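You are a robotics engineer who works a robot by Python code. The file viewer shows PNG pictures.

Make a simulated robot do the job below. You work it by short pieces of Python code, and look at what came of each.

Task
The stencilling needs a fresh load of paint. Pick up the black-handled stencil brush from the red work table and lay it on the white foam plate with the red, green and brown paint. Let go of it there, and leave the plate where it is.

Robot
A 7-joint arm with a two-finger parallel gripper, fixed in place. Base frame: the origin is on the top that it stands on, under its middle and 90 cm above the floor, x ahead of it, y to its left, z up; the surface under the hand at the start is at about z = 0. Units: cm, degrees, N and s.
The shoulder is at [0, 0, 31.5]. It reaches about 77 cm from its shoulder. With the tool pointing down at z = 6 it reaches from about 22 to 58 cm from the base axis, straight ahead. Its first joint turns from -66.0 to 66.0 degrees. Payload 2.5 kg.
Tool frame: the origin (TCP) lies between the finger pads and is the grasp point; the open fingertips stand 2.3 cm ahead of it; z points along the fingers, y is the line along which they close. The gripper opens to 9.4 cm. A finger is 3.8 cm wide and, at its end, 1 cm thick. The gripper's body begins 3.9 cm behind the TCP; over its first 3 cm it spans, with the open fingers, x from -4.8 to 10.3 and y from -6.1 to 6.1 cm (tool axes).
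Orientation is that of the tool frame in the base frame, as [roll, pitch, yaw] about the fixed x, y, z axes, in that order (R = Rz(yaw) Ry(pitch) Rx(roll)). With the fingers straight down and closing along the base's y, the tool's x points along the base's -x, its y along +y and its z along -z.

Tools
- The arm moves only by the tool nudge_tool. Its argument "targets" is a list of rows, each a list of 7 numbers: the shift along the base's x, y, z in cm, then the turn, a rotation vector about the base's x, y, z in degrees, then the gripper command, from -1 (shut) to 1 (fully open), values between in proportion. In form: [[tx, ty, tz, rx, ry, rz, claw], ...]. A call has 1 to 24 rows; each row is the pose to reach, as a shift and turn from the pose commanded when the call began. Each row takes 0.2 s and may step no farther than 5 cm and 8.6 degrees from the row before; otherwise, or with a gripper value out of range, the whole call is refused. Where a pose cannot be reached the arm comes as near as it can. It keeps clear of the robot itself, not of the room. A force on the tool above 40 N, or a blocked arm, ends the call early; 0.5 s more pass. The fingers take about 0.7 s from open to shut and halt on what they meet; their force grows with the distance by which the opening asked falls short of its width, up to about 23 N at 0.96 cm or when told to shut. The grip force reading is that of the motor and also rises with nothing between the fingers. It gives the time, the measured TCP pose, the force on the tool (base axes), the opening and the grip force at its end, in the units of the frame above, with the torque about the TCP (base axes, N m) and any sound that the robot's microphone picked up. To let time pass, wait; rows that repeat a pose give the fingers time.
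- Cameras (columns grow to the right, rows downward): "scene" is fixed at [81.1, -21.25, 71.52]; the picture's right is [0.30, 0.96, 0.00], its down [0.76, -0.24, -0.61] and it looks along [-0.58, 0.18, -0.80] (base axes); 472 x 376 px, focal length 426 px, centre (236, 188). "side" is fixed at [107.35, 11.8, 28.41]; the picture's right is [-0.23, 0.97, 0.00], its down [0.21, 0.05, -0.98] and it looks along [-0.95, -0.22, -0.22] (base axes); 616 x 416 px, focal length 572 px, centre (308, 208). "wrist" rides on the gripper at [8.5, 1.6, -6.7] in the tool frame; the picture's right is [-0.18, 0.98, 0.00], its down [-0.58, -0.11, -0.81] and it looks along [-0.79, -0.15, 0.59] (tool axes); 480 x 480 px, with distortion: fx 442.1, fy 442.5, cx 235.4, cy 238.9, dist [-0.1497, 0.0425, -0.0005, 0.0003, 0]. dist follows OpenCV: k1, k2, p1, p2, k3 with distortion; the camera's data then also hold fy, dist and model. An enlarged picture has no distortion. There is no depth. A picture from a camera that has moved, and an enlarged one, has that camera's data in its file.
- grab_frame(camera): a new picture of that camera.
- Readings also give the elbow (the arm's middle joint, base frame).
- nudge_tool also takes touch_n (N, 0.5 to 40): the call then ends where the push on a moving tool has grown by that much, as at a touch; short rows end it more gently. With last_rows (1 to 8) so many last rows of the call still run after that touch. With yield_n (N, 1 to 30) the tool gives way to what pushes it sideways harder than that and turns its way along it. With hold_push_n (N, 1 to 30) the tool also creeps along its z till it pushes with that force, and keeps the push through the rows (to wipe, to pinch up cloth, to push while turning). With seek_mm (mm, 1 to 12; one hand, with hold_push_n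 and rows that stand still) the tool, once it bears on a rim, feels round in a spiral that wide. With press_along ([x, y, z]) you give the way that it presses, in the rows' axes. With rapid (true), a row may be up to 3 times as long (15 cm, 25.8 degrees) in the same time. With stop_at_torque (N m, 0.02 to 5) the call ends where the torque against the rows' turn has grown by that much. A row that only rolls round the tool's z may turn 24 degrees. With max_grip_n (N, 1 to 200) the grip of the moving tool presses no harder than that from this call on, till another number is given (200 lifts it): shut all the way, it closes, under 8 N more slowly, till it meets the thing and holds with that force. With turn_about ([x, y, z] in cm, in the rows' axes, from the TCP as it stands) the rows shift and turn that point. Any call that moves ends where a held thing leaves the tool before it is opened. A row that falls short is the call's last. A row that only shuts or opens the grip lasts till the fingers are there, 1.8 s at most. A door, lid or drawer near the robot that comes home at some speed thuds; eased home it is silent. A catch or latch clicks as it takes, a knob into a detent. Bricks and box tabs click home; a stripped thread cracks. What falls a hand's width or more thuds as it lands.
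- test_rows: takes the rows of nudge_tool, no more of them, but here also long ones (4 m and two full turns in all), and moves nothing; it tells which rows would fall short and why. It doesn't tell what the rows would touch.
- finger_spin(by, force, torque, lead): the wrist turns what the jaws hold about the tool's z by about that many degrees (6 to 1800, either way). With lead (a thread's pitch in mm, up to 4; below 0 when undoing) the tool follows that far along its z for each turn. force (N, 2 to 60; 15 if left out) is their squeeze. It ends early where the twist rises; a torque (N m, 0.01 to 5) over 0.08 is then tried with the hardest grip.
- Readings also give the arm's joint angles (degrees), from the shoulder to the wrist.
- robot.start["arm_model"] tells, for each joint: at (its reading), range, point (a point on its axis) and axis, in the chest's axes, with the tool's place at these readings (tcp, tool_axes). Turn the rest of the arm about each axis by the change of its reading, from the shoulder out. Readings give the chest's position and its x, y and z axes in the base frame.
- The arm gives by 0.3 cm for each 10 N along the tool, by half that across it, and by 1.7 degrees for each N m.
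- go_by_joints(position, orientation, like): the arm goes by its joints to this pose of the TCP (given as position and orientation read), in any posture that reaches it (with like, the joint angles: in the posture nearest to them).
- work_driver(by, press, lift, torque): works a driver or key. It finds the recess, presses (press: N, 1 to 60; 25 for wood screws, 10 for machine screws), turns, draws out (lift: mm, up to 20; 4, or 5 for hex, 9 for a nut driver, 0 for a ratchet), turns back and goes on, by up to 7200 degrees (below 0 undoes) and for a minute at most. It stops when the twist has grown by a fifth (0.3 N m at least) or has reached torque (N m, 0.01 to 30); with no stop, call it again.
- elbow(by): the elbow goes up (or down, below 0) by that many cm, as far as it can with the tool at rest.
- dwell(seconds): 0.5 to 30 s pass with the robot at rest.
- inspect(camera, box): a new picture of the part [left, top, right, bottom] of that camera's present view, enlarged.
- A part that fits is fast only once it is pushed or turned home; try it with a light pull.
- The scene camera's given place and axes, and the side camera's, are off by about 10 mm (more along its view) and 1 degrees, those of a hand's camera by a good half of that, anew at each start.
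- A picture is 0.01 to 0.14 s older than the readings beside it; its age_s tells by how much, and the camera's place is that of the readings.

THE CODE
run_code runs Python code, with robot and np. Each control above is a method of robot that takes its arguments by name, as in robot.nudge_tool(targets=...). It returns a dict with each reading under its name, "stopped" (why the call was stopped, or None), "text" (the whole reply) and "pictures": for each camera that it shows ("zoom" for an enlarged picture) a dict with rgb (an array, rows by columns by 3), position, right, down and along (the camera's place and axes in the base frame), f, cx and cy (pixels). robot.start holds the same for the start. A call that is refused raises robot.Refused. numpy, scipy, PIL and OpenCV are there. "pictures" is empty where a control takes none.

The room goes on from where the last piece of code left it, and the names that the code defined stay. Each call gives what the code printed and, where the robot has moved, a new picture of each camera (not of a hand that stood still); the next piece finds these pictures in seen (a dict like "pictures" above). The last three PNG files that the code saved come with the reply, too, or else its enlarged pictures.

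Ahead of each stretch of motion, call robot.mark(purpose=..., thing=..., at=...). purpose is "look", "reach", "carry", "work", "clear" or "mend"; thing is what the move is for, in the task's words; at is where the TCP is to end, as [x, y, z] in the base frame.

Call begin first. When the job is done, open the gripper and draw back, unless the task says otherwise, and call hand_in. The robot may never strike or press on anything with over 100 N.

Request:
begin()

```text
The code runs in /workdir/runs/start0.
t: 0.0
position: [31.92, -24.43, 26.87]
orientation: [-180.0, 0.0, 180.0]
force: [0.3, 0.6, 0.1]
moment: [0.0, 0.0, -0.01]
opening: 9.38
gripper_force: 0.1
joint angles: [36.6, 21.8, -1.0, 101.9, 0.5, 56.3, -37.9]
elbow: [10.88, -8.23, 58.41]
chest position: [0.04, 0.08, 31.5]
chest axes: [[1.0, 0.0004, 0.0], [-0.0004, 1.0, 0.0], [0.0, 0.0, 1.0]]
at 0 s; pictures: scene, wrist, side
```

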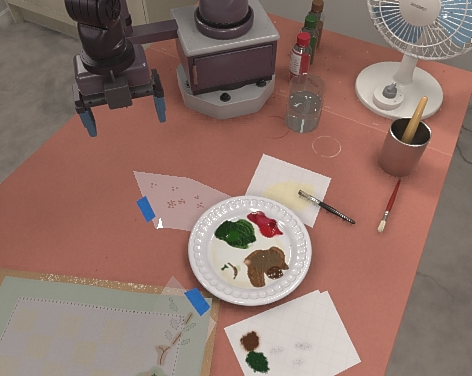

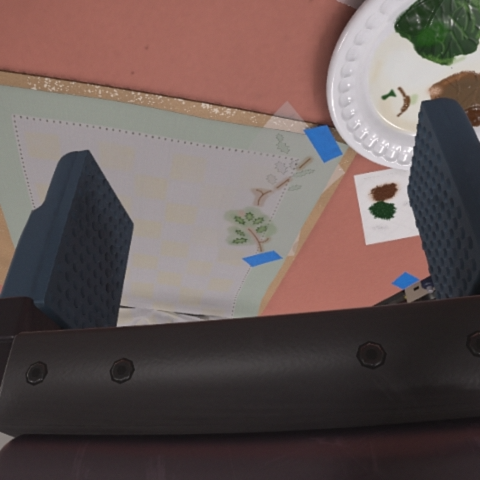

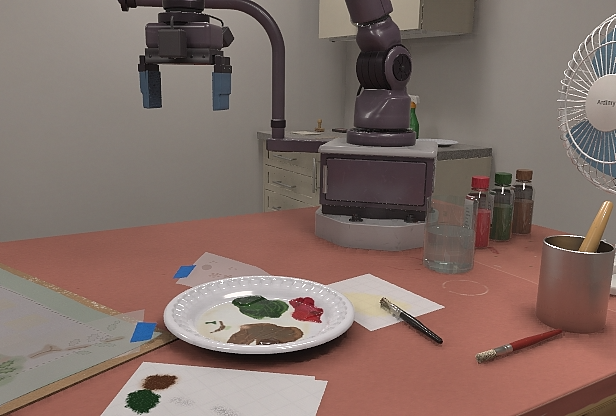

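```python
from PIL import Image
print(robot.start.keys())
for k,v in robot.start['pictures'].items(): print(k,{a:b for a,b in v.items() if a!='rgb'})
print(robot.start['arm_model'])
a=robot.inspect(camera='scene',box=[280,165,380,245])
b=robot.inspect(camera='side',box=[360,275,470,360])
c=robot.inspect(camera='scene',box=[175,175,335,315])
for r in (a,b,c):
    z=r['pictures']['zoom']; print(z['rgb'].shape,{a:b for a,b in z.items() if a!='rgb'})
```

```text
dict_keys(['stopped', 'text', 't', 'position', 'orientation', 'force', 'moment', 'opening', 'gripper_force', 'joint angles', 'elbow', 'chest position', 'chest axes', 'pictures', 'arm_model'])
scene {'position': array([ 81.1 , -21.25,  71.52]), 'right': array([0.296 , 0.9552, 0.    ]), 'down': array([ 0.7601, -0.2356, -0.6056]), 'along': array([-0.5784,  0.1793, -0.7958]), 'f': 425.6, 'cx': 236.0, 'cy': 188.0, 'age_s': 0.102}
wrist {'position': array([ 23.39, -22.75,  33.52]), 'right': array([ 0.1832,  0.983 , -0.0014]), 'down': array([ 0.582 , -0.1073,  0.8061]), 'along': array([ 0.7924, -0.1485, -0.5917]), 'f': 442.1, 'cx': 235.4, 'cy': 238.9, 'fy': 442.5, 'dist': array([-0.1497,  0.0425, -0.0005,  0.0003,  0.    ]), 'model': 'radial', 'age_s': 0.039}
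side {'position': array([107.35,  11.8 ,  28.41]), 'right': array([-0.227 ,  0.9739,  0.    ]), 'down': array([ 0.2098,  0.0489, -0.9765]), 'along': array([-0.951 , -0.2217, -0.2155]), 'f': 571.5, 'cx': 308.0, 'cy': 208.0, 'age_s': 0.084}
{'at': [36.65, 21.78, -1.02, 101.93, 0.45, 56.3, -37.86], 'range': [[-64.0, 64.0], [-84.0, 118.0], [-147.0, 147.0], [2.0, 147.0], [-164.0, 164.0], [-115.0, 115.0], [-172.0, 172.0]], 'point': [[0.0, 0.0, -11.5], [0.0, 0.0, 0.0], [2.68, -1.99, 8.36], [10.94, -8.2, 26.85], [18.46, -14.01, 23.8], [31.86, -24.42, 12.48], [31.86, -24.42, 6.08]], 'axis': [[0.0, 0.0, -1.0], [0.5969, 0.8023, 0.0], [0.2976, -0.2214, 0.9286], [0.61, 0.7924, -0.0066], [0.657, -0.5104, -0.5549], [0.6135, 0.7897, 0.0], [-0.0001, 0.0, -1.0]], 'slides': [False, False, False, False, False, False, False], 'tcp': [31.86, -24.42, -4.62], 'tool_axes': [[-1.0, -0.0004, 0.0001], [-0.0004, 1.0, 0.0], [-0.0001, 0.0, -1.0]]}
(376, 472, 3) {'position': array([ 81.1 , -21.25,  71.52]), 'right': array([0.296 , 0.9552, 0.    ]), 'down': array([ 0.7601, -0.2356, -0.6056]), 'along': array([-0.5784,  0.1793, -0.7958]), 'f': 2000.5, 'cx': -205.8, 'cy': 108.1, 'age_s': 0.102}
(416, 616, 3) {'position': array([107.35,  11.8 ,  28.41]), 'right': array([-0.227 ,  0.9739,  0.    ]), 'down': array([ 0.2098,  0.0489, -0.9765]), 'along': array([-0.951 , -0.2217, -0.2155]), 'f': 2796.9, 'cx': -215.7, 'cy': -327.9, 'age_s': 0.084}
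(376, 472, 3) {'position': array([ 81.1 , -21.25,  71.52]), 'right': array([0.296 , 0.9552, 0.    ]), 'down': array([ 0.7601, -0.2356, -0.6056]), 'along': array([-0.5784,  0.1793, -0.7958]), 'f': 1143.2, 'cx': 185.0, 'cy': 34.9, 'age_s': 0.102}
at 0 s; pictures: 002_zoom.png, 003_zoom.png, 004_zoom.png
```

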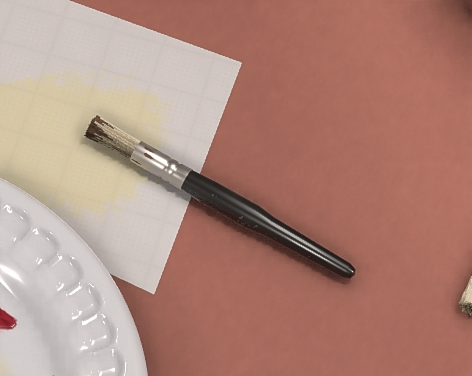

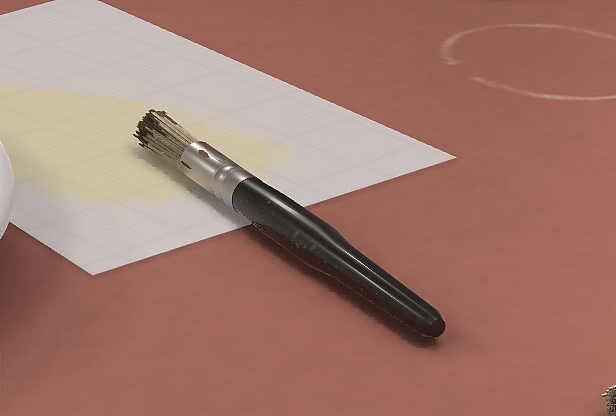

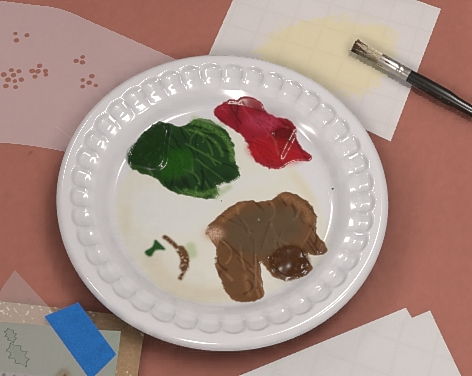

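```python
import cv2
from scipy.spatial.transform import Rotation as Rot
np.set_printoptions(precision=2,suppress=True)
def ray(c,u,v):
    if 'dist' in c:
        K=np.array([[c['f'],0,c['cx']],[0,c['fy'],c['cy']],[0,0,1]])
        x,y=cv2.undistortPoints(np.array([[[u,v]]],float),K,np.array(c['dist']))[0,0]
    else:
        x=(u-c['cx'])/c['f'];y=(v-c['cy'])/c['f']
    d=c['along']+x*c['right']+y*c['down']
    return np.array(c['position']),d/np.linalg.norm(d)
def onz(c,u,v,z=0):
    p,d=ray(c,u,v);return p+d*(z-p[2])/d[2]
def tri(*obs):
    A=np.zeros((3,3));b=np.zeros(3);rs=[ray(*o) for o in obs]
    for p,d in rs:
        M=np.eye(3)-np.outer(d,d);A+=M;b+=M@p
    x=np.linalg.solve(A,b)
    return x,[round(np.linalg.norm(np.cross(x-p,d)),2) for p,d in rs]
def proj(c,P):
    q=np.array(P)-c['position'];x=q@c['right']/(q@c['along']);y=q@c['down']/(q@c['along'])
    if 'dist' in c:
        k1,k2,p1,p2,k3=c['dist'];r=x*x+y*y;s=1+k1*r+k2*r*r
        x,y=x*s+2*p1*x*y+p2*(r+2*x*x),y*s+p1*(r+2*y*y)+2*p2*x*y
    return np.array([c['cx']+c['f']*x,c['cy']+c.get('fy',c['f'])*y])
A,B,C=[r['pictures']['zoom'] for r in (a,b,c)]
S0=robot.start['pictures']
for n,pa,pb in [('tip',(91,128),(148,127)),('ferr0',(138,153),(193,157)),('ferr1',(187,181),(243,193)),('end',(353,273),(441,329)),('paper1',(241,63),(456,157)),('paper2',(154,293),(93,275))]:
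    print(n,tri((A,*pa),(B,*pb)),onz(A,*pa,0.7 if 'paper' not in n else 0),onz(B,*pb,0.7 if 'paper' not in n else 0))
for p in [(57,200),(389,200),(225,55),(222,350)]:
    print(onz(C,*p,2))
d=robot.inspect(camera='side',box=[150,250,370,380])
e=robot.inspect(camera='side',box=[120,30,260,130])
f=robot.inspect(camera='scene',box=[60,60,180,150])
```

```text
tip (array([34.98,  5.99,  0.4 ]), [np.float64(1.01), np.float64(1.01)]) [34.56  6.9   0.7 ] [37.29  5.35  0.7 ]
ferr0 (array([36.88,  7.39,  0.44]), [np.float64(1.03), np.float64(1.03)]) [36.43  8.34  0.7 ] [39.1   6.69  0.7 ]
ferr1 (array([38.84,  8.84,  0.37]), [np.float64(1.03), np.float64(1.03)]) [38.45  9.77  0.7 ] [41.16  8.11  0.7 ]
end (array([44.95, 13.8 , -0.03]), [np.float64(0.97), np.float64(0.97)]) [44.84 14.48  0.7 ] [47.86 12.95  0.7 ]
paper1 (array([32.97, 14.23, -0.46]), [np.float64(1.05), np.float64(1.05)]) [32.69 15.14  0.  ] [35.8  13.33  0.  ]
paper2 (array([43.32,  5.51, -0.27]), [np.float64(0.99), np.float64(0.99)]) [42.9  6.4  0. ] [45.27  4.89 -0.  ]
[ 41.61 -18.23   2.  ]
[48.37  3.6   2.  ]
[33.28 -3.27  2.  ]
[ 55.15 -10.76   2.  ]
at 0 s; pictures: 005_zoom.png, 006_zoom.png, 007_zoom.png
```

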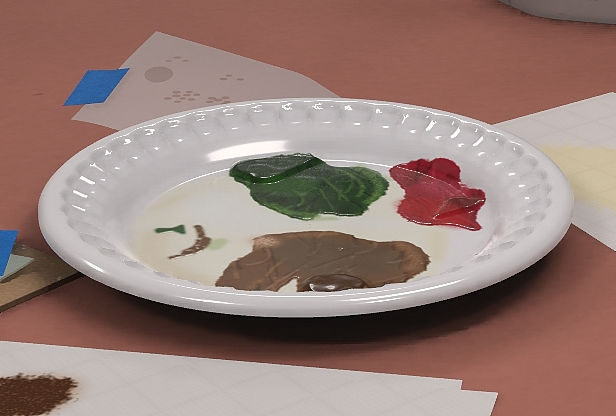

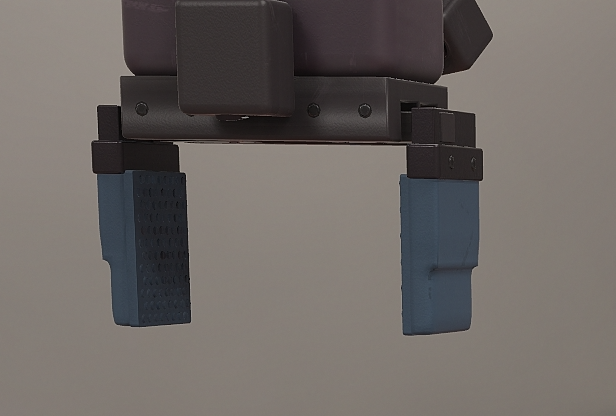

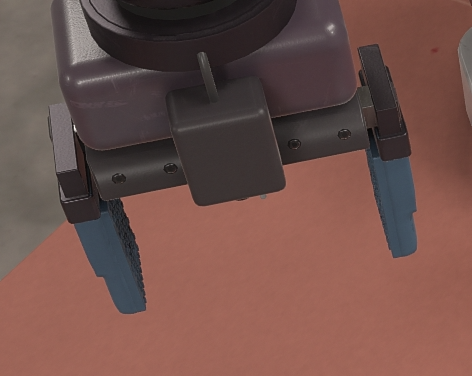

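```python
D,E,F=[r['pictures']['zoom'] for r in (d,e,f)]
for s in (-1,1):
  for dx in (1.9,-1.9):
    P=[31.92+dx,-24.43+s*4.69,24.57]
    print(s,dx,proj(E,P),proj(F,P))
print(E['f'],F['f'])
W0=S0['wrist']
# shared points
w=robot.inspect(camera='wrist',box=[280,20,480,250]);W1=w['pictures']['zoom']
g=robot.inspect(camera='scene',box=[160,240,320,376]);G=g['pictures']['zoom']
h=robot.inspect(camera='side',box=[90,290,280,416]);H=h['pictures']['zoom']
```

```text
-1 1.9 [109.16 333.16] [123.31 365.05]
-1 -1.9 [163.6  328.09] [113.66 296.23]
1 1.9 [370.04 336.29] [368.89 311.98]
1 -1.9 [414.29 330.95] [351.44 246.62]
2377.3 1674.2
at 0 s; pictures: 008_zoom.png, 009_zoom.png, 010_zoom.png
```

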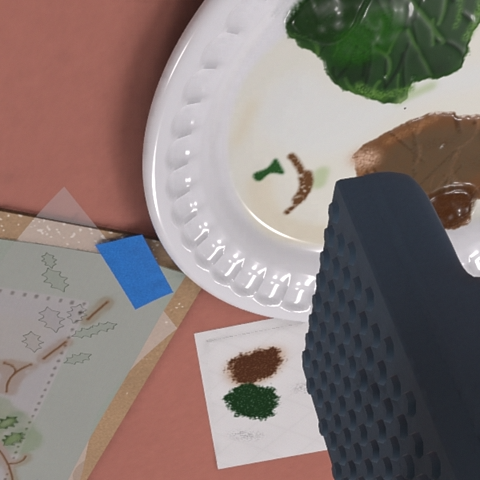

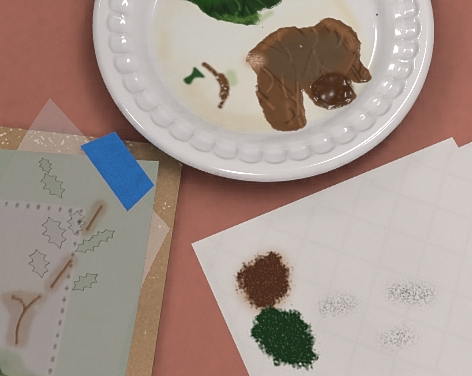

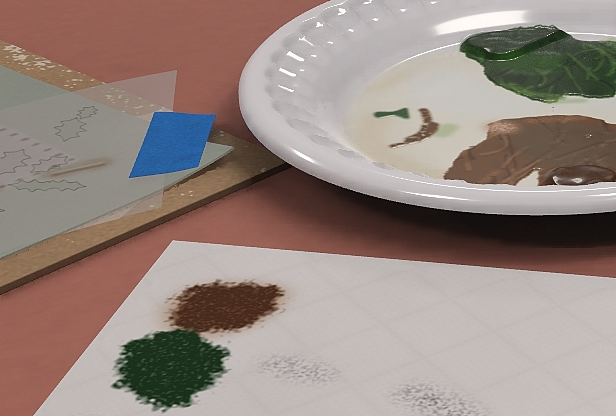

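```python
from scipy.optimize import least_squares
def corr(c,p):
    c=dict(c);R=Rot.from_rotvec(np.radians(p[3:6])).as_matrix()
    M=np.stack([c['right'],c['down'],c['along']],1)
    c['position']=c['position']+M@p[:3]
    M2=M@R
    c['right'],c['down'],c['along']=M2.T
    return c
# name: list of (camidx, cam, u, v), z prior
pts={
'tip':([(0,A,91,128),(1,B,148,127)],None),
'f0':([(0,A,138,153),(1,B,193,157)],None),
'f1':([(0,A,187,181),(1,B,243,193)],None),
'end':([(0,A,353,273),(1,B,441,329)],None),
'p1':([(0,A,241,63),(1,B,456,157)],0.03),
'p2':([(0,A,154,293),(1,B,93,275)],0.03),
'q1':([(0,G,192,243),(1,H,173,240),(2,W1,194,333)],0.05),
'brown':([(0,G,263,279),(1,H,226,305),(2,W1,255,365)],0.05),
'green':([(0,G,284,339),(1,H,172,367),(2,W1,251,401)],0.05),
't1':([(0,G,81,146),(1,H,153,112),(2,W1,96,244)],None),
't2':([(0,G,114,131),(1,H,216,114),(2,W1,142,235)],None),
't3':([(0,G,155,185),(1,H,199,167),(2,W1,173,292)],None),
't4':([(0,G,129,211),(1,H,129,178),(2,W1,138,309)],None),
'dab':([(0,G,194,74),(1,H,395,113),(2,W1,270,170)],None),
'st':([(0,G,51,98),(1,H,177,70),(2,W1,64,187)],None),
}
known=[(1,E,138,326,[33.82,-29.12,24.57]),(1,E,191,323,[30.02,-29.12,24.57]),(1,E,403,335,[33.82,-19.74,24.57]),
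(0,F,146,311,[33.82,-29.12,24.57]),(0,F,392,257,[33.82,-19.74,24.57])]
def solve():
    names=list(pts)
    x0=np.concatenate([np.zeros(18)]+[tri(*[o[1:] for o in pts[n][0]])[0] for n in names])
    def res(x):
        r=[];P=x[:18].reshape(3,6)
        r+=list(P[0]/[1,1,1.5,1,1,1])+list(P[1]/[1,1,1.5,1,1,1])+list(P[2]/[.5,.5,.7,.6,.6,.6])
        for i,n in enumerate(names):
            X=x[18+3*i:21+3*i]
            for ci,cam,u,v in pts[n][0]:
                r+=list((proj(corr(cam,P[ci]),X)-[u,v])/max(1.5,cam['f']/800))
            if pts[n][1] is not None: r.append((X[2]-pts[n][1])/0.1)
        for ci,cam,u,v,X in known:
            r+=list((proj(corr(cam,P[ci]),X)-[u,v])/4)
        return np.array(r)
    s=least_squares(res,x0)
    print(s.cost,np.abs(s.fun).max());P=s.x[:18].reshape(3,6);print(P)
    X={n:s.x[18+3*i:21+3*i] for i,n in enumerate(names)}
    for n in X: print(n,X[n])
    return P,X
P,X=solve()
def top(cam,z,x0,x1,y0,y1,s=25):
    xs=np.arange(x0,x1,1/s);ys=np.arange(y0,y1,1/s)
    XX,YY=np.meshgrid(xs,ys,indexing='ij')
    uv=proj(cam,np.stack([XX,YY,np.full_like(XX,z)],-1))
    im=cv2.remap(cam['rgb'],uv[0].astype('f4'),uv[1].astype('f4'),cv2.INTER_CUBIC)
    for x in range(int(x0),int(x1)):
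        if x%5==0: cv2.line(im,(0,int((x-x0)*s)),(im.shape[1],int((x-x0)*s)),(0,0,255),1);cv2.putText(im,str(x),(0,int((x-x0)*s)),0,.5,(0,0,0))
    for y in range(int(y0),int(y1)):
        if y%5==0: cv2.line(im,(int((y-y0)*s),0),(int((y-y0)*s),im.shape[0]),(0,0,255),1);cv2.putText(im,str(y),(int((y-y0)*s),12),0,.5,(0,0,0))
    return im
big=robot.inspect(camera='scene',box=[170,160,370,320])['pictures']['zoom']
Image.fromarray(top(corr(big,P[0]),0.5,30,62,-23,17,20)).save('top.png')
# rim fit
Cc,Dc=corr(C,P[0]),corr(D,P[1])
rimC=[(57,200),(389,200),(225,55),(222,350),(100,98),(345,100),(100,300),(345,298)]
for z in (1.5,2,2.5):
    print(z,[onz(Cc,*p,z)[:2] for p in rimC[:4]],[onz(Dc,*p,z)[:2] for p in [(38,210),(574,190),(310,98),(310,308)]])
```

```text
8.009775818996678 1.1453544528241466
[[-0.18  0.71  0.04 -1.15 -0.57 -0.39]
 [-0.62  0.56 -0.05  0.47 -0.07 -0.92]
 [-0.54  0.02 -0.77 -0.1  -0.52 -0.18]]
tip [36.99  4.77  0.77]
f0 [38.84  6.16  0.8 ]
f1 [40.75  7.6   0.74]
end [46.73 12.5   0.38]
p1 [35.11 12.79  0.04]
p2 [45.09  4.4   0.03]
q1 [ 58.9  -17.24   0.06]
brown [ 62.17 -13.72   0.08]
green [ 65.64 -13.59   0.04]
t1 [ 51.18 -22.28   0.58]
t2 [ 50.88 -20.02   0.68]
t3 [ 54.99 -18.47   0.64]
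t4 [ 56.07 -20.37   0.49]
dab [ 48.44 -14.16   0.39]
st [ 47.48 -23.45   0.65]
1.5 [array([ 43.67, -19.7 ]), array([50.16,  1.97]), array([35.45, -5.05]), array([ 56.94, -12.12])] [array([ 50.55, -19.25]), array([42.35,  2.01]), array([ 33.72, -12.85]), array([56.19, -5.54])]
2 [array([ 43.94, -19.71]), array([50.39,  1.8 ]), array([35.78, -5.17]), array([ 57.11, -12.19])] [array([ 51.64, -18.67]), array([43.58,  2.19]), array([ 35.12, -12.39]), array([57.16, -5.23])]
2.5 [array([ 44.21, -19.73]), array([50.61,  1.63]), array([36.12, -5.28]), array([ 57.29, -12.26])] [array([ 52.72, -18.1 ]), array([44.82,  2.36]), array([ 36.53, -11.94]), array([58.14, -4.91])]
at 0 s; pictures: top.png
```

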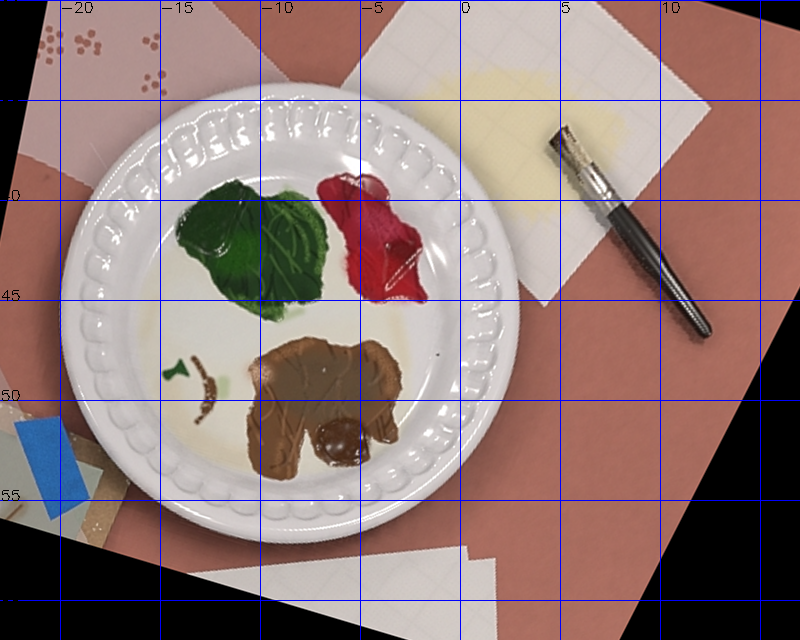

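```python
Sc=corr(S0['scene'],P[0])
print('cup',onz(Sc,397,163,0),'jar',onz(Sc,303,121,0))
cmd=np.array([31.92,-24.43,26.87]);yaw=0.;claw=1.
def cl(o): return o/9.4*2-1
def bez(ctrl,t):
    p=[np.array(c,float) for c in ctrl]
    while len(p)>1: p=[(1-t)*a+t*b for a,b in zip(p,p[1:])]
    return p[0]
def plan(ctrl,y1,c1,n,turn=(0,1)):
    ts=np.linspace(0,1,400);pp=np.array([bez([cmd]+list(ctrl),t) for t in ts])
    L=np.r_[0,np.cumsum(np.linalg.norm(np.diff(pp,axis=0),axis=1))];rows=[]
    for i in range(1,n+1):
        u=i/n;s=u*u*(3-2*u)
        p=np.array([np.interp(s*L[-1],L,pp[:,k]) for k in range(3)])
        q=float(np.clip((s-turn[0])/(turn[1]-turn[0]),0,1))
        rows.append([*map(float,p-cmd),0,0,(y1-yaw)*q,claw+(c1-claw)*s])
    return rows
def show(r): print({k:r[k] for k in ('stopped','t','position','orientation','force','moment','opening','gripper_force','joint angles')})
goal=np.array([41.9,8.6,7.5])
rows=plan([[40.5,4,22],goal],38.4,cl(4.0),14)
t=robot.test_rows(targets=rows);print(t['text'])
```

```text
cup [35.37 28.08  0.  ] jar [17.72 13.43  0.  ]
every row is in reach
at 0 s; pictures: scene, wrist, side
```

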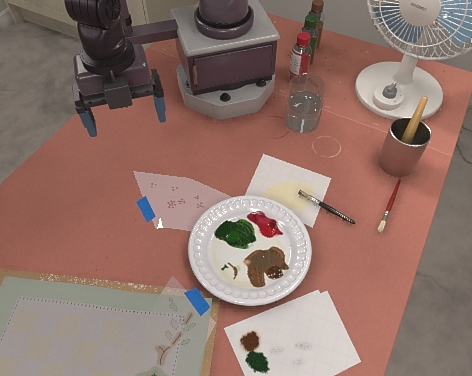

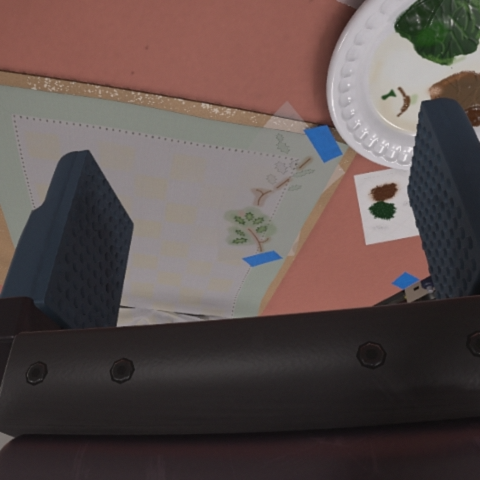

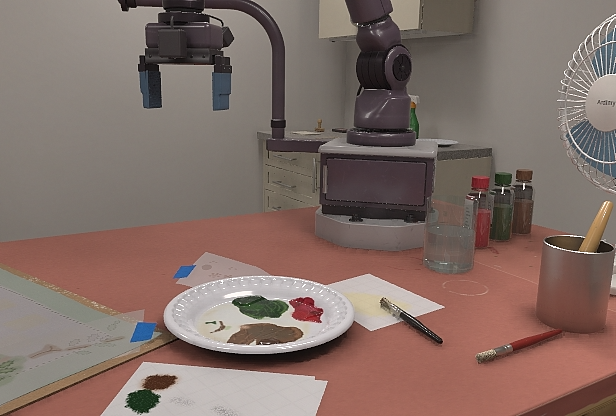

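```python
def run(rows,**k):
    global cmd,yaw,claw
    r=robot.nudge_tool(targets=rows,**k);show(r)
    if r['stopped'] is None: cmd=cmd+np.array(rows[-1][:3]);yaw+=rows[-1][5]
    else: cmd=np.array(r['position'])
    claw=rows[-1][6]
    return r
robot.mark(purpose='reach',thing='black-handled stencil brush',at=[41.9,8.6,2.5])
r=run(rows)
```

```text
{'stopped': None, 't': 3.3, 'position': [41.68, 8.55, 7.38], 'orientation': [-180.0, -0.2, -141.6], 'force': [0.0, 0.8, -0.2], 'moment': [0.03, 0.01, 0.01], 'opening': 4.0, 'gripper_force': 0.0, 'joint angles': [-4.3, 50.3, 9.5, 98.8, -13.9, 32.1, -16.1]}
at 3 s; pictures: scene, wrist, side
```

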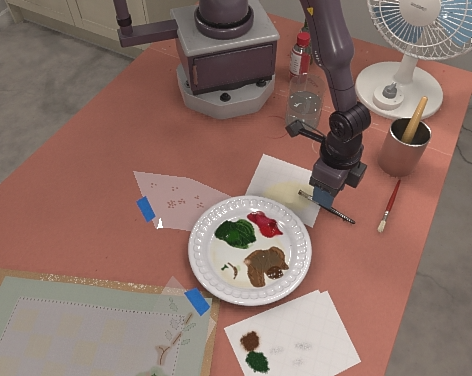

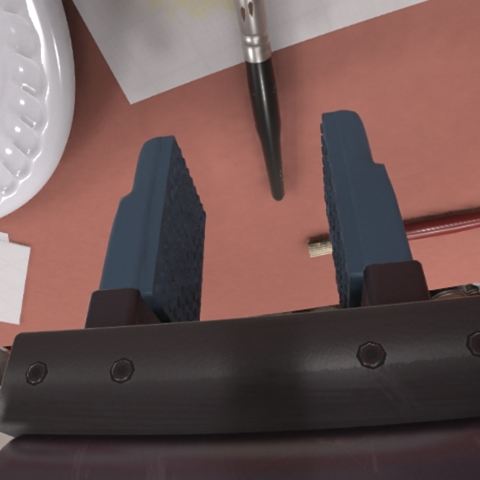

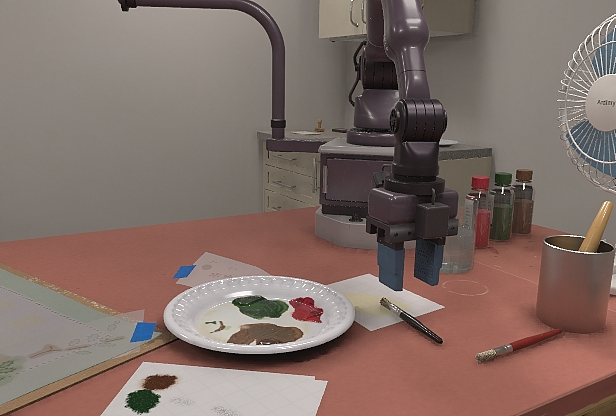

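```python
W2=seen['wrist'];r1=r
W3=robot.inspect(camera='wrist',box=[110,0,370,260])['pictures']['zoom']
B2=robot.inspect(camera='side',box=[335,245,485,350])['pictures']['zoom']
A2=robot.inspect(camera='scene',box=[280,165,380,245])['pictures']['zoom']
def T(r,p): return np.array(r['position'])+Rot.from_euler('xyz',r['orientation'],degrees=True).apply(p)
for sy in(-1,1):
  for sx in (1,-1):
    Q=T(r1,[sx*1.9,sy*2,2.3]);print(sx,sy,Q,proj(corr(W3,P[2]),Q),proj(corr(B2,P[1]),Q),proj(corr(A2,P[0]),Q))
for n in('f1','end','p2'):print(n,proj(corr(W3,P[2]),X[n]))
```

```text
1 -1 [41.43  5.8   5.09] [126.26 227.12] [221.6  142.87] [168.43 144.97]
-1 -1 [44.41  8.16  5.07] [185.51 385.97] [293.26 183.6 ] [253.06 190.07]
1 1 [38.94  8.93  5.09] [392.28 185.41] [330.21 126.57] [215.42  79.79]
-1 1 [41.92 11.29  5.07] [397.61 360.26] [405.52 165.48] [298.78 122.78]
f1 [249.58  89.66]
end [303.47 352.1 ]
p2 [ 26.34 175.78]
at 3 s; pictures: 016_zoom.png, 017_zoom.png, 018_zoom.png
```

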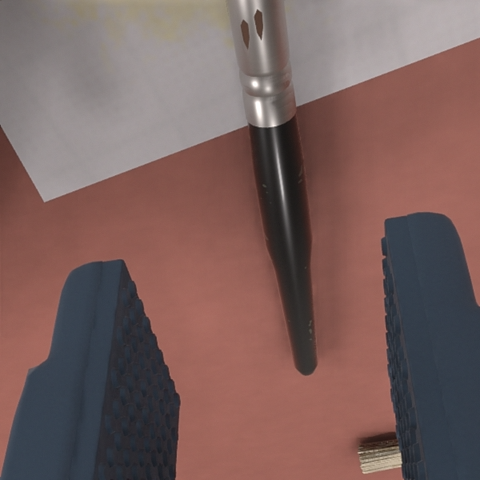

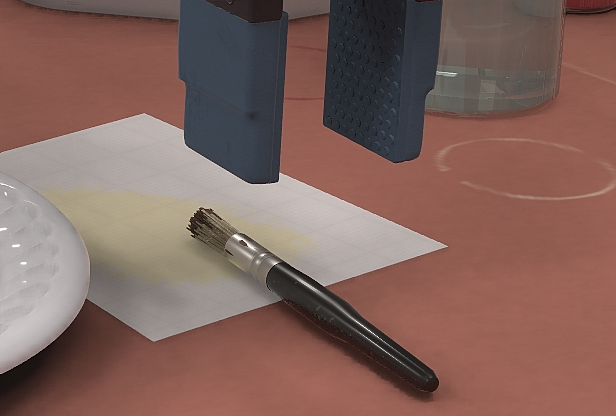

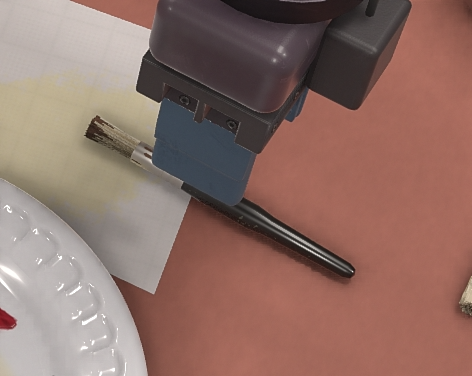

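```python
known+=[(2,W3,123,260,T(r1,[1.9,-2,2.3])),(2,W3,180,402,T(r1,[-1.9,-2,2.3])),(2,W3,386,219,T(r1,[1.9,2,2.3])),
(1,B2,279,181,T(r1,[-1.9,-2,2.3])),(1,B2,324,124,T(r1,[1.9,2,2.3])),(1,B2,395,163,T(r1,[-1.9,2,2.3]))]
pts['f1'][0].append((2,W3,272,121));pts['end'][0].append((2,W3,306,370));pts['p2'][0].append((2,W3,45,202))
P,X=solve()
dv=X['end']-X['tip'];print(np.degrees(np.arctan2(dv[1],dv[0])),np.linalg.norm(dv))
Wc=corr(W3,P[2]);print('dia',np.linalg.norm(onz(Wc,248,125,.7)-onz(Wc,296,117,.7)),np.linalg.norm(onz(Wc,267,245,.6)-onz(Wc,312,239,.6)),onz(Wc,289.5,242,.6))
Cc,Dc=corr(C,P[0]),corr(D,P[1])
for n,pa,pb in [('dab',(155,247),(170,230)),('redtip',(311,158),(478,229)),('brownl',(207,232),(254,238)),('greenl',(127,158),(229,174))]:
    print(n,tri((Cc,*pa),(Dc,*pb)))
Image.fromarray(top(corr(big,P[0]),0.4,33,60,-22,16,24)).save('top.png')
z=robot.inspect(camera='side',box=[215,285,335,360])['pictures']['zoom'];Image.fromarray(z['rgb']).save('paint.png')
```

```text
17.171455836765315 1.769999738550694
[[-0.06  0.81 -0.59 -1.05 -0.5  -0.56]
 [-0.42  0.31 -0.66  0.27 -0.06 -1.14]
 [-0.5  -0.53 -1.2  -0.97 -0.41 -0.31]]
tip [36.98  5.13  0.71]
f0 [38.85  6.52  0.75]
f1 [40.68  8.09  0.67]
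end [46.89 12.84  0.41]
p1 [35.1  13.2   0.03]
p2 [45.16  4.79 -0.  ]
q1 [ 59.15 -17.02   0.01]
brown [ 62.44 -13.47   0.05]
green [ 65.96 -13.33   0.03]
t1 [ 51.33 -22.13   0.44]
t2 [ 51.02 -19.86   0.55]
t3 [ 55.18 -18.28   0.54]
t4 [ 56.29 -20.19   0.4 ]
dab [ 48.51 -13.95   0.24]
st [ 47.58 -23.33   0.48]
37.896517687610704 12.564029778967942
dia 0.9421753796088209 1.027913118579959 [43.12  9.99  0.6 ]
dab (array([ 48.6 , -13.97,   0.26]), [np.float64(0.08), np.float64(0.08)])
redtip (array([45.05, -1.36,  0.3 ]), [np.float64(0.02), np.float64(0.02)])
brownl (array([ 48.53, -10.24,   0.31]), [np.float64(0.06), np.float64(0.06)])
greenl (array([ 41.23, -14.06,   0.  ]), [np.float64(0.15), np.float64(0.15)])
at 3 s; pictures: top.png, paint.png
```

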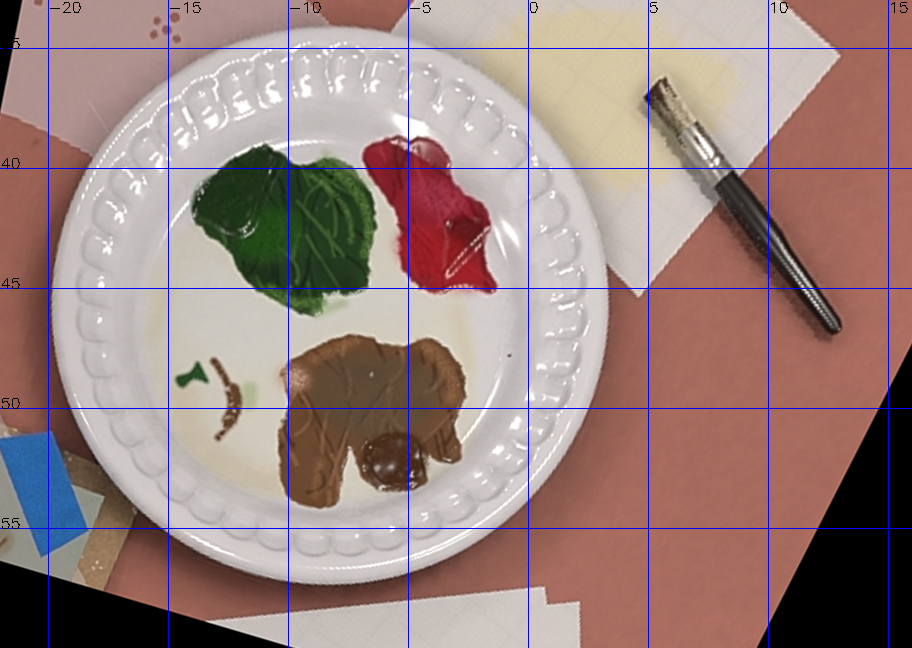

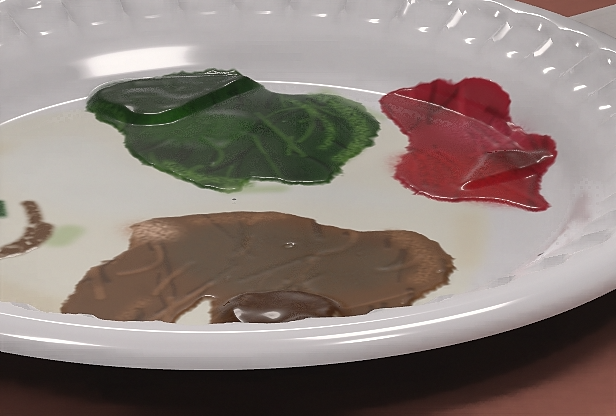

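```python
robot.mark(purpose='reach',thing='black-handled stencil brush',at=[41.85,9.0,2.5])
rows=plan([[41.95,9.03,5.0],[41.95,9.03,2.53]],37.9,cl(3.0),6)
r=run(rows)
if r['stopped'] is None and abs(r['force'][2])<3 and r['position'][2]<2.62:
    r=run([[0,0,0,0,0,0,-1]],max_grip_n=18)
rg=r
B3=robot.inspect(camera='side',box=[350,270,470,355])['pictures']['zoom']
```

```text
{'stopped': None, 't': 5.0, 'position': [42.03, 9.02, 2.53], 'orientation': [180.0, -0.2, -142.2], 'force': [-0.8, -1.3, 0.3], 'moment': [0.01, 0.02, -0.04], 'opening': 2.94, 'gripper_force': 0.0, 'joint angles': [-6.2, 58.2, 7.8, 95.1, -14.5, 27.9, -14.5]}
{'stopped': None, 't': 6.2, 'position': [42.02, 9.01, 2.52], 'orientation': [180.0, -0.2, -142.2], 'force': [0.4, 0.0, -0.3], 'moment': [0.01, 0.02, -0.02], 'opening': 1.01, 'gripper_force': 16.9, 'joint angles': [-6.2, 58.2, 7.8, 95.1, -14.5, 27.9, -14.5]}
at 6 s; pictures: scene, wrist, side, 022_zoom.png
```

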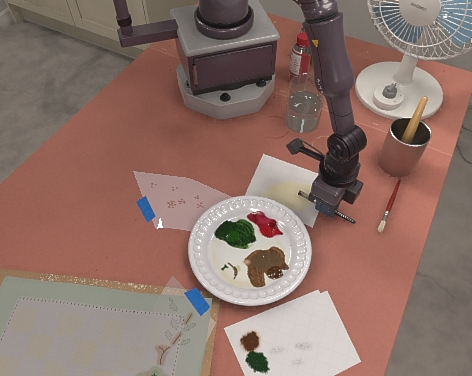

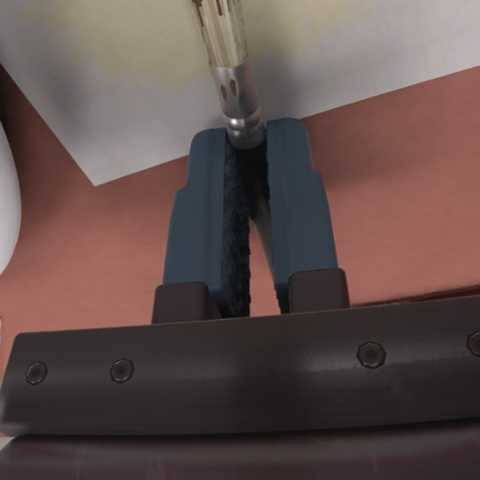

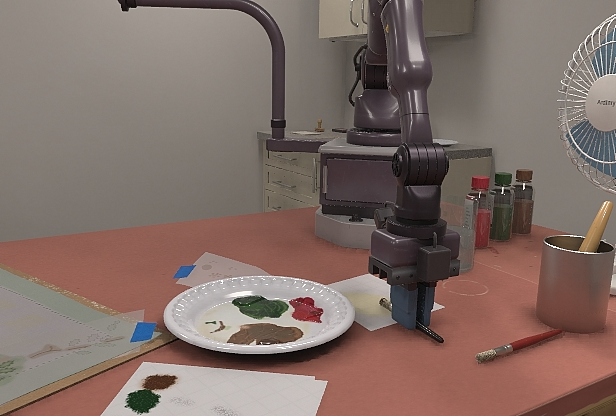

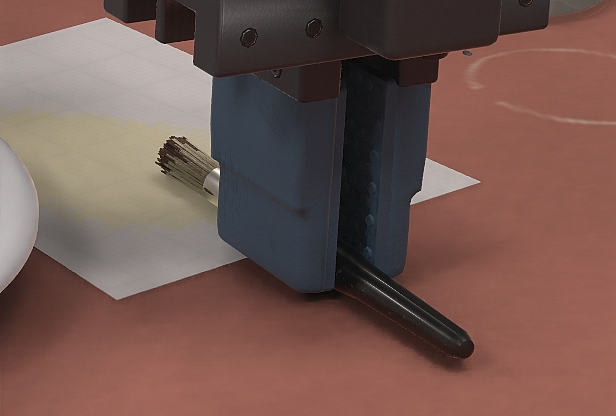

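```python
rows=plan([[cmd[0],cmd[1],13],[46.4,-8.6,13.5],[46.4,-8.6,4.2]],90,-1,15,turn=(0.08,0.88))
ok=True
for w_ in rows:
    p=cmd+w_[:3];an=np.radians(yaw+w_[5]);u=np.array([np.cos(an),np.sin(an)])
    rr=[np.linalg.norm(p[:2]+s*u-[46.7,-8.5]) for s in np.linspace(-6.5,6.5,27)]
    over=any(8<x<12 for x in rr)
    print(p,round(yaw+w_[5]),over)
    if over and p[2]-2.5<3.3: ok=False
if ok:
    robot.mark(purpose='carry',thing='black-handled stencil brush',at=[46.4,-8.6,2.85])
    r=run(rows)
    B4=robot.inspect(camera='side',box=[190,260,340,360])['pictures']['zoom']
    A4=robot.inspect(camera='scene',box=[175,175,335,315])['pictures']['zoom']
```

```text
[41.95  9.02  2.86] 38 False
[41.97  8.94  3.8 ] 38 False
[42.06  8.59  5.21] 39 False
[42.27  7.76  6.88] 44 False
[42.64  6.31  8.48] 50 False
[43.14  4.31  9.76] 56 True
[43.74  1.94 10.55] 62 True
[44.38 -0.59 10.8 ] 69 True
[45.   -3.07 10.51] 75 True
[45.56 -5.28  9.67] 81 True
[45.99 -7.    8.37] 86 False
[46.26 -8.04  6.85] 90 False
[46.37 -8.48  5.47] 90 False
[46.4  -8.59  4.53] 90 False
[46.4 -8.6  4.2] 90 False
{'stopped': None, 't': 9.6, 'position': [46.18, -8.56, 4.1], 'orientation': [179.9, -0.3, -89.9], 'force': [-0.9, 0.5, -0.1], 'moment': [0.01, -0.01, -0.02], 'opening': 1.01, 'gripper_force': 16.7, 'joint angles': [24.4, 62.5, 20.7, 84.2, -30.5, 39.0, -80.0]}
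at 10 s; pictures: scene, wrist, side, 025_zoom.png, 026_zoom.png
```

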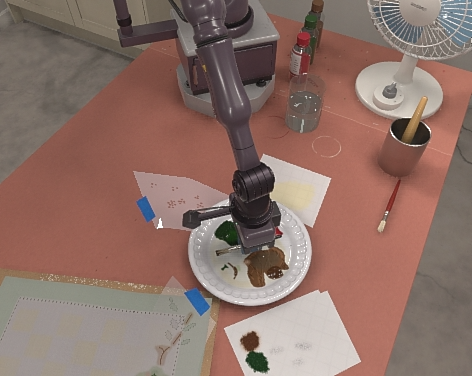

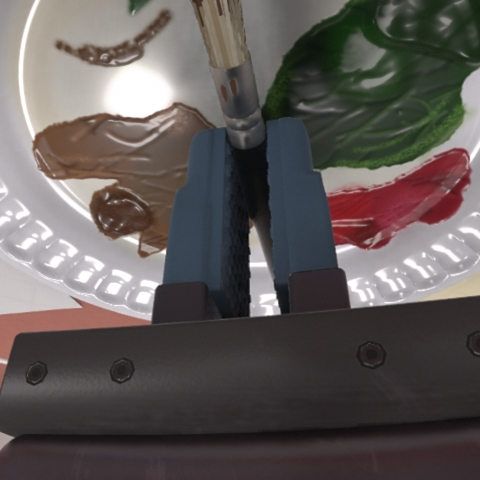

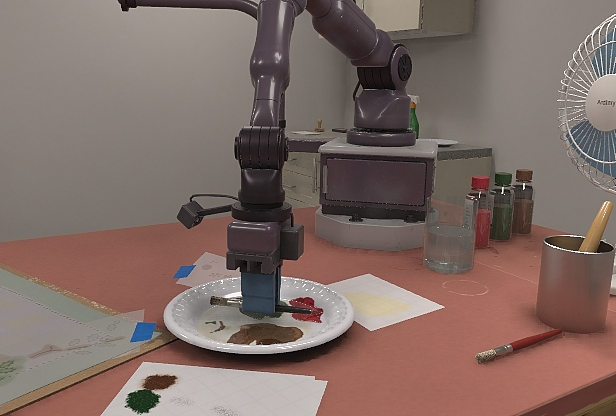

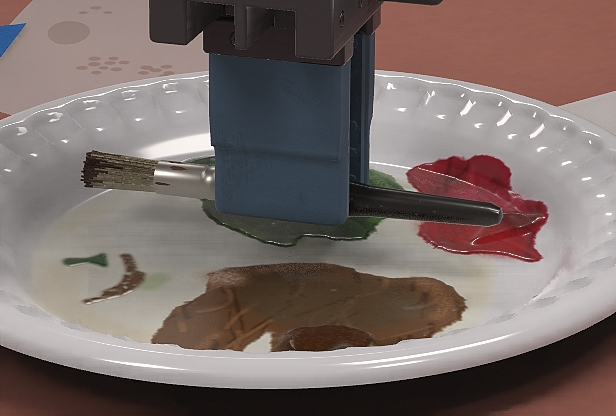

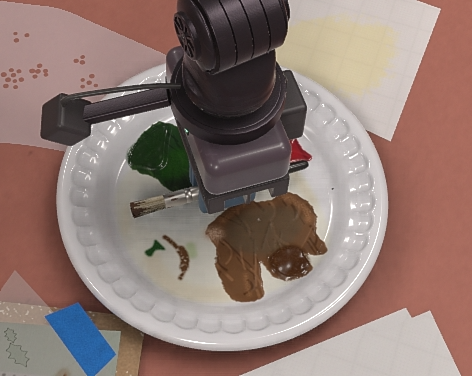

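```python
robot.mark(purpose='carry',thing='black-handled stencil brush',at=[46.4,-8.5,2.8])
rows=[[0,0.1*min(1,s/0.8),-s,0,0,0,-1] for s in (0.35,0.7,1.0,1.2,1.33,1.43)]
r=run(rows,touch_n=2.0)
B5=robot.inspect(camera='side',box=[195,275,335,355])['pictures']['zoom']
```

```text
{'stopped': "stopped in row 6: the force on the tool changed by as much as was asked; the commanded pose now lies on the row's line, as far along as the tool got", 't': 11.4, 'position': [46.38, -8.5, 2.95], 'orientation': [179.9, -0.3, -90.0], 'force': [-0.8, 0.1, 0.4], 'moment': [-0.01, 0.03, -0.01], 'opening': 1.01, 'gripper_force': 16.9, 'joint angles': [23.9, 64.3, 20.2, 83.1, -30.8, 38.2, -79.8]}
at 11 s; pictures: scene, wrist, side, 029_zoom.png
```

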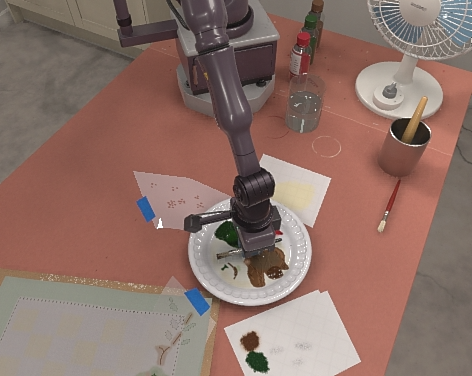

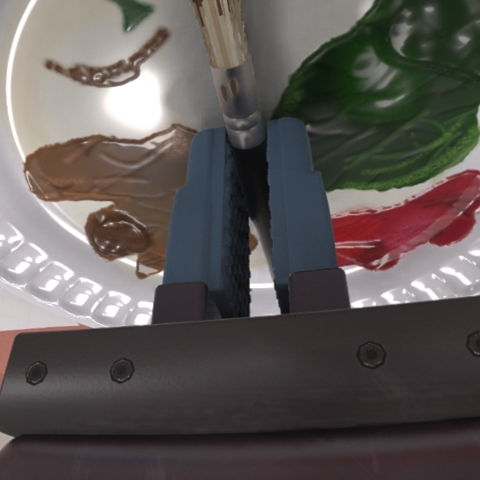

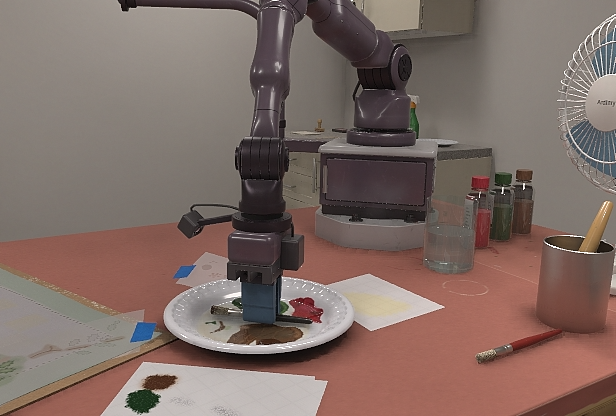

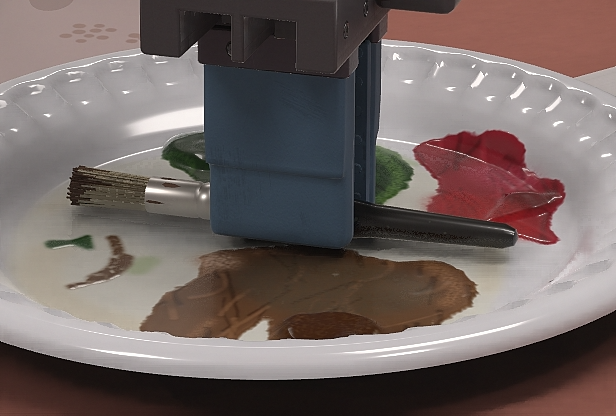

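```python
robot.mark(purpose='clear',thing='black-handled stencil brush',at=[46.4,-8.5,18.0])
rows=[[0,0,0,0,0,0,cl(2.3)]]+[[0,0,z_,0,0,0,cl(o)] for z_,o in [(0.5,2.3),(1.8,2.3),(3.9,3.0),(6.6,4.8),(9.5,6.8),(12.2,8.5),(14.2,9.4),(15.05,9.4)]]
r=run(rows)
B6=robot.inspect(camera='side',box=[150,250,370,380])['pictures']['zoom']
A6=robot.inspect(camera='scene',box=[175,175,335,315])['pictures']['zoom']
```

```text
{'stopped': None, 't': 13.9, 'position': [46.47, -8.6, 17.86], 'orientation': [179.9, 0.1, -90.0], 'force': [-0.4, -0.2, 0.1], 'moment': [-0.01, 0.0, -0.03], 'opening': 9.39, 'gripper_force': 0.0, 'joint angles': [29.0, 45.4, 27.4, 86.9, -23.9, 53.7, -84.3]}
at 14 s; pictures: scene, wrist, side, 032_zoom.png, 033_zoom.png
```

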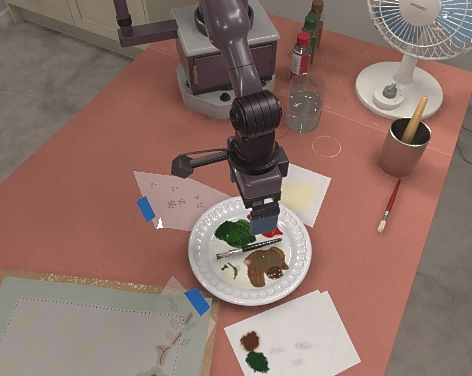

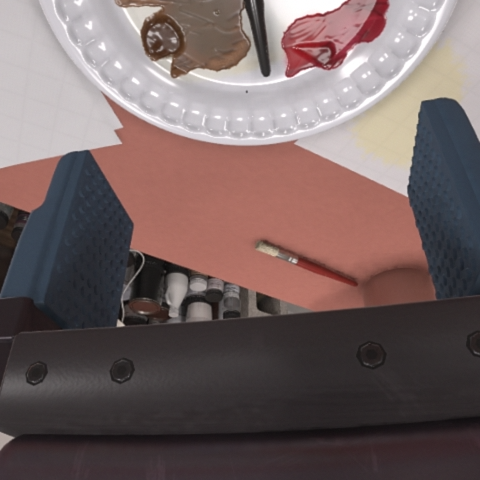

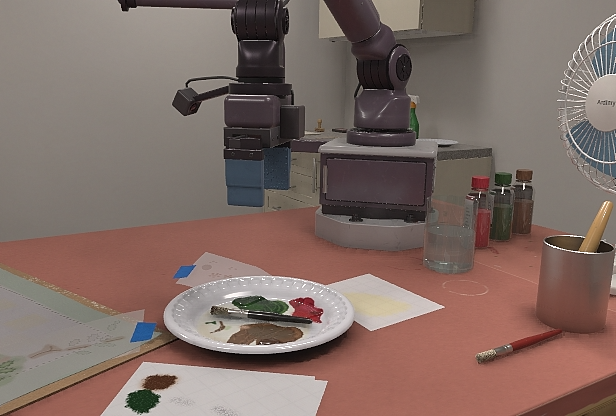

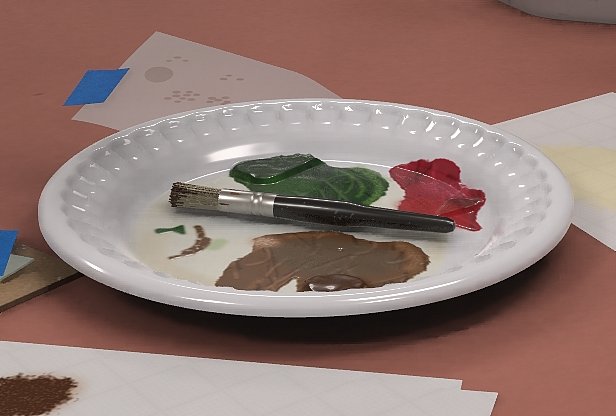

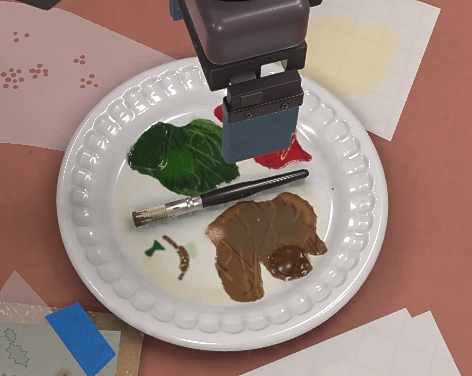

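Request:
hand_in()

```text
Handed in.
```

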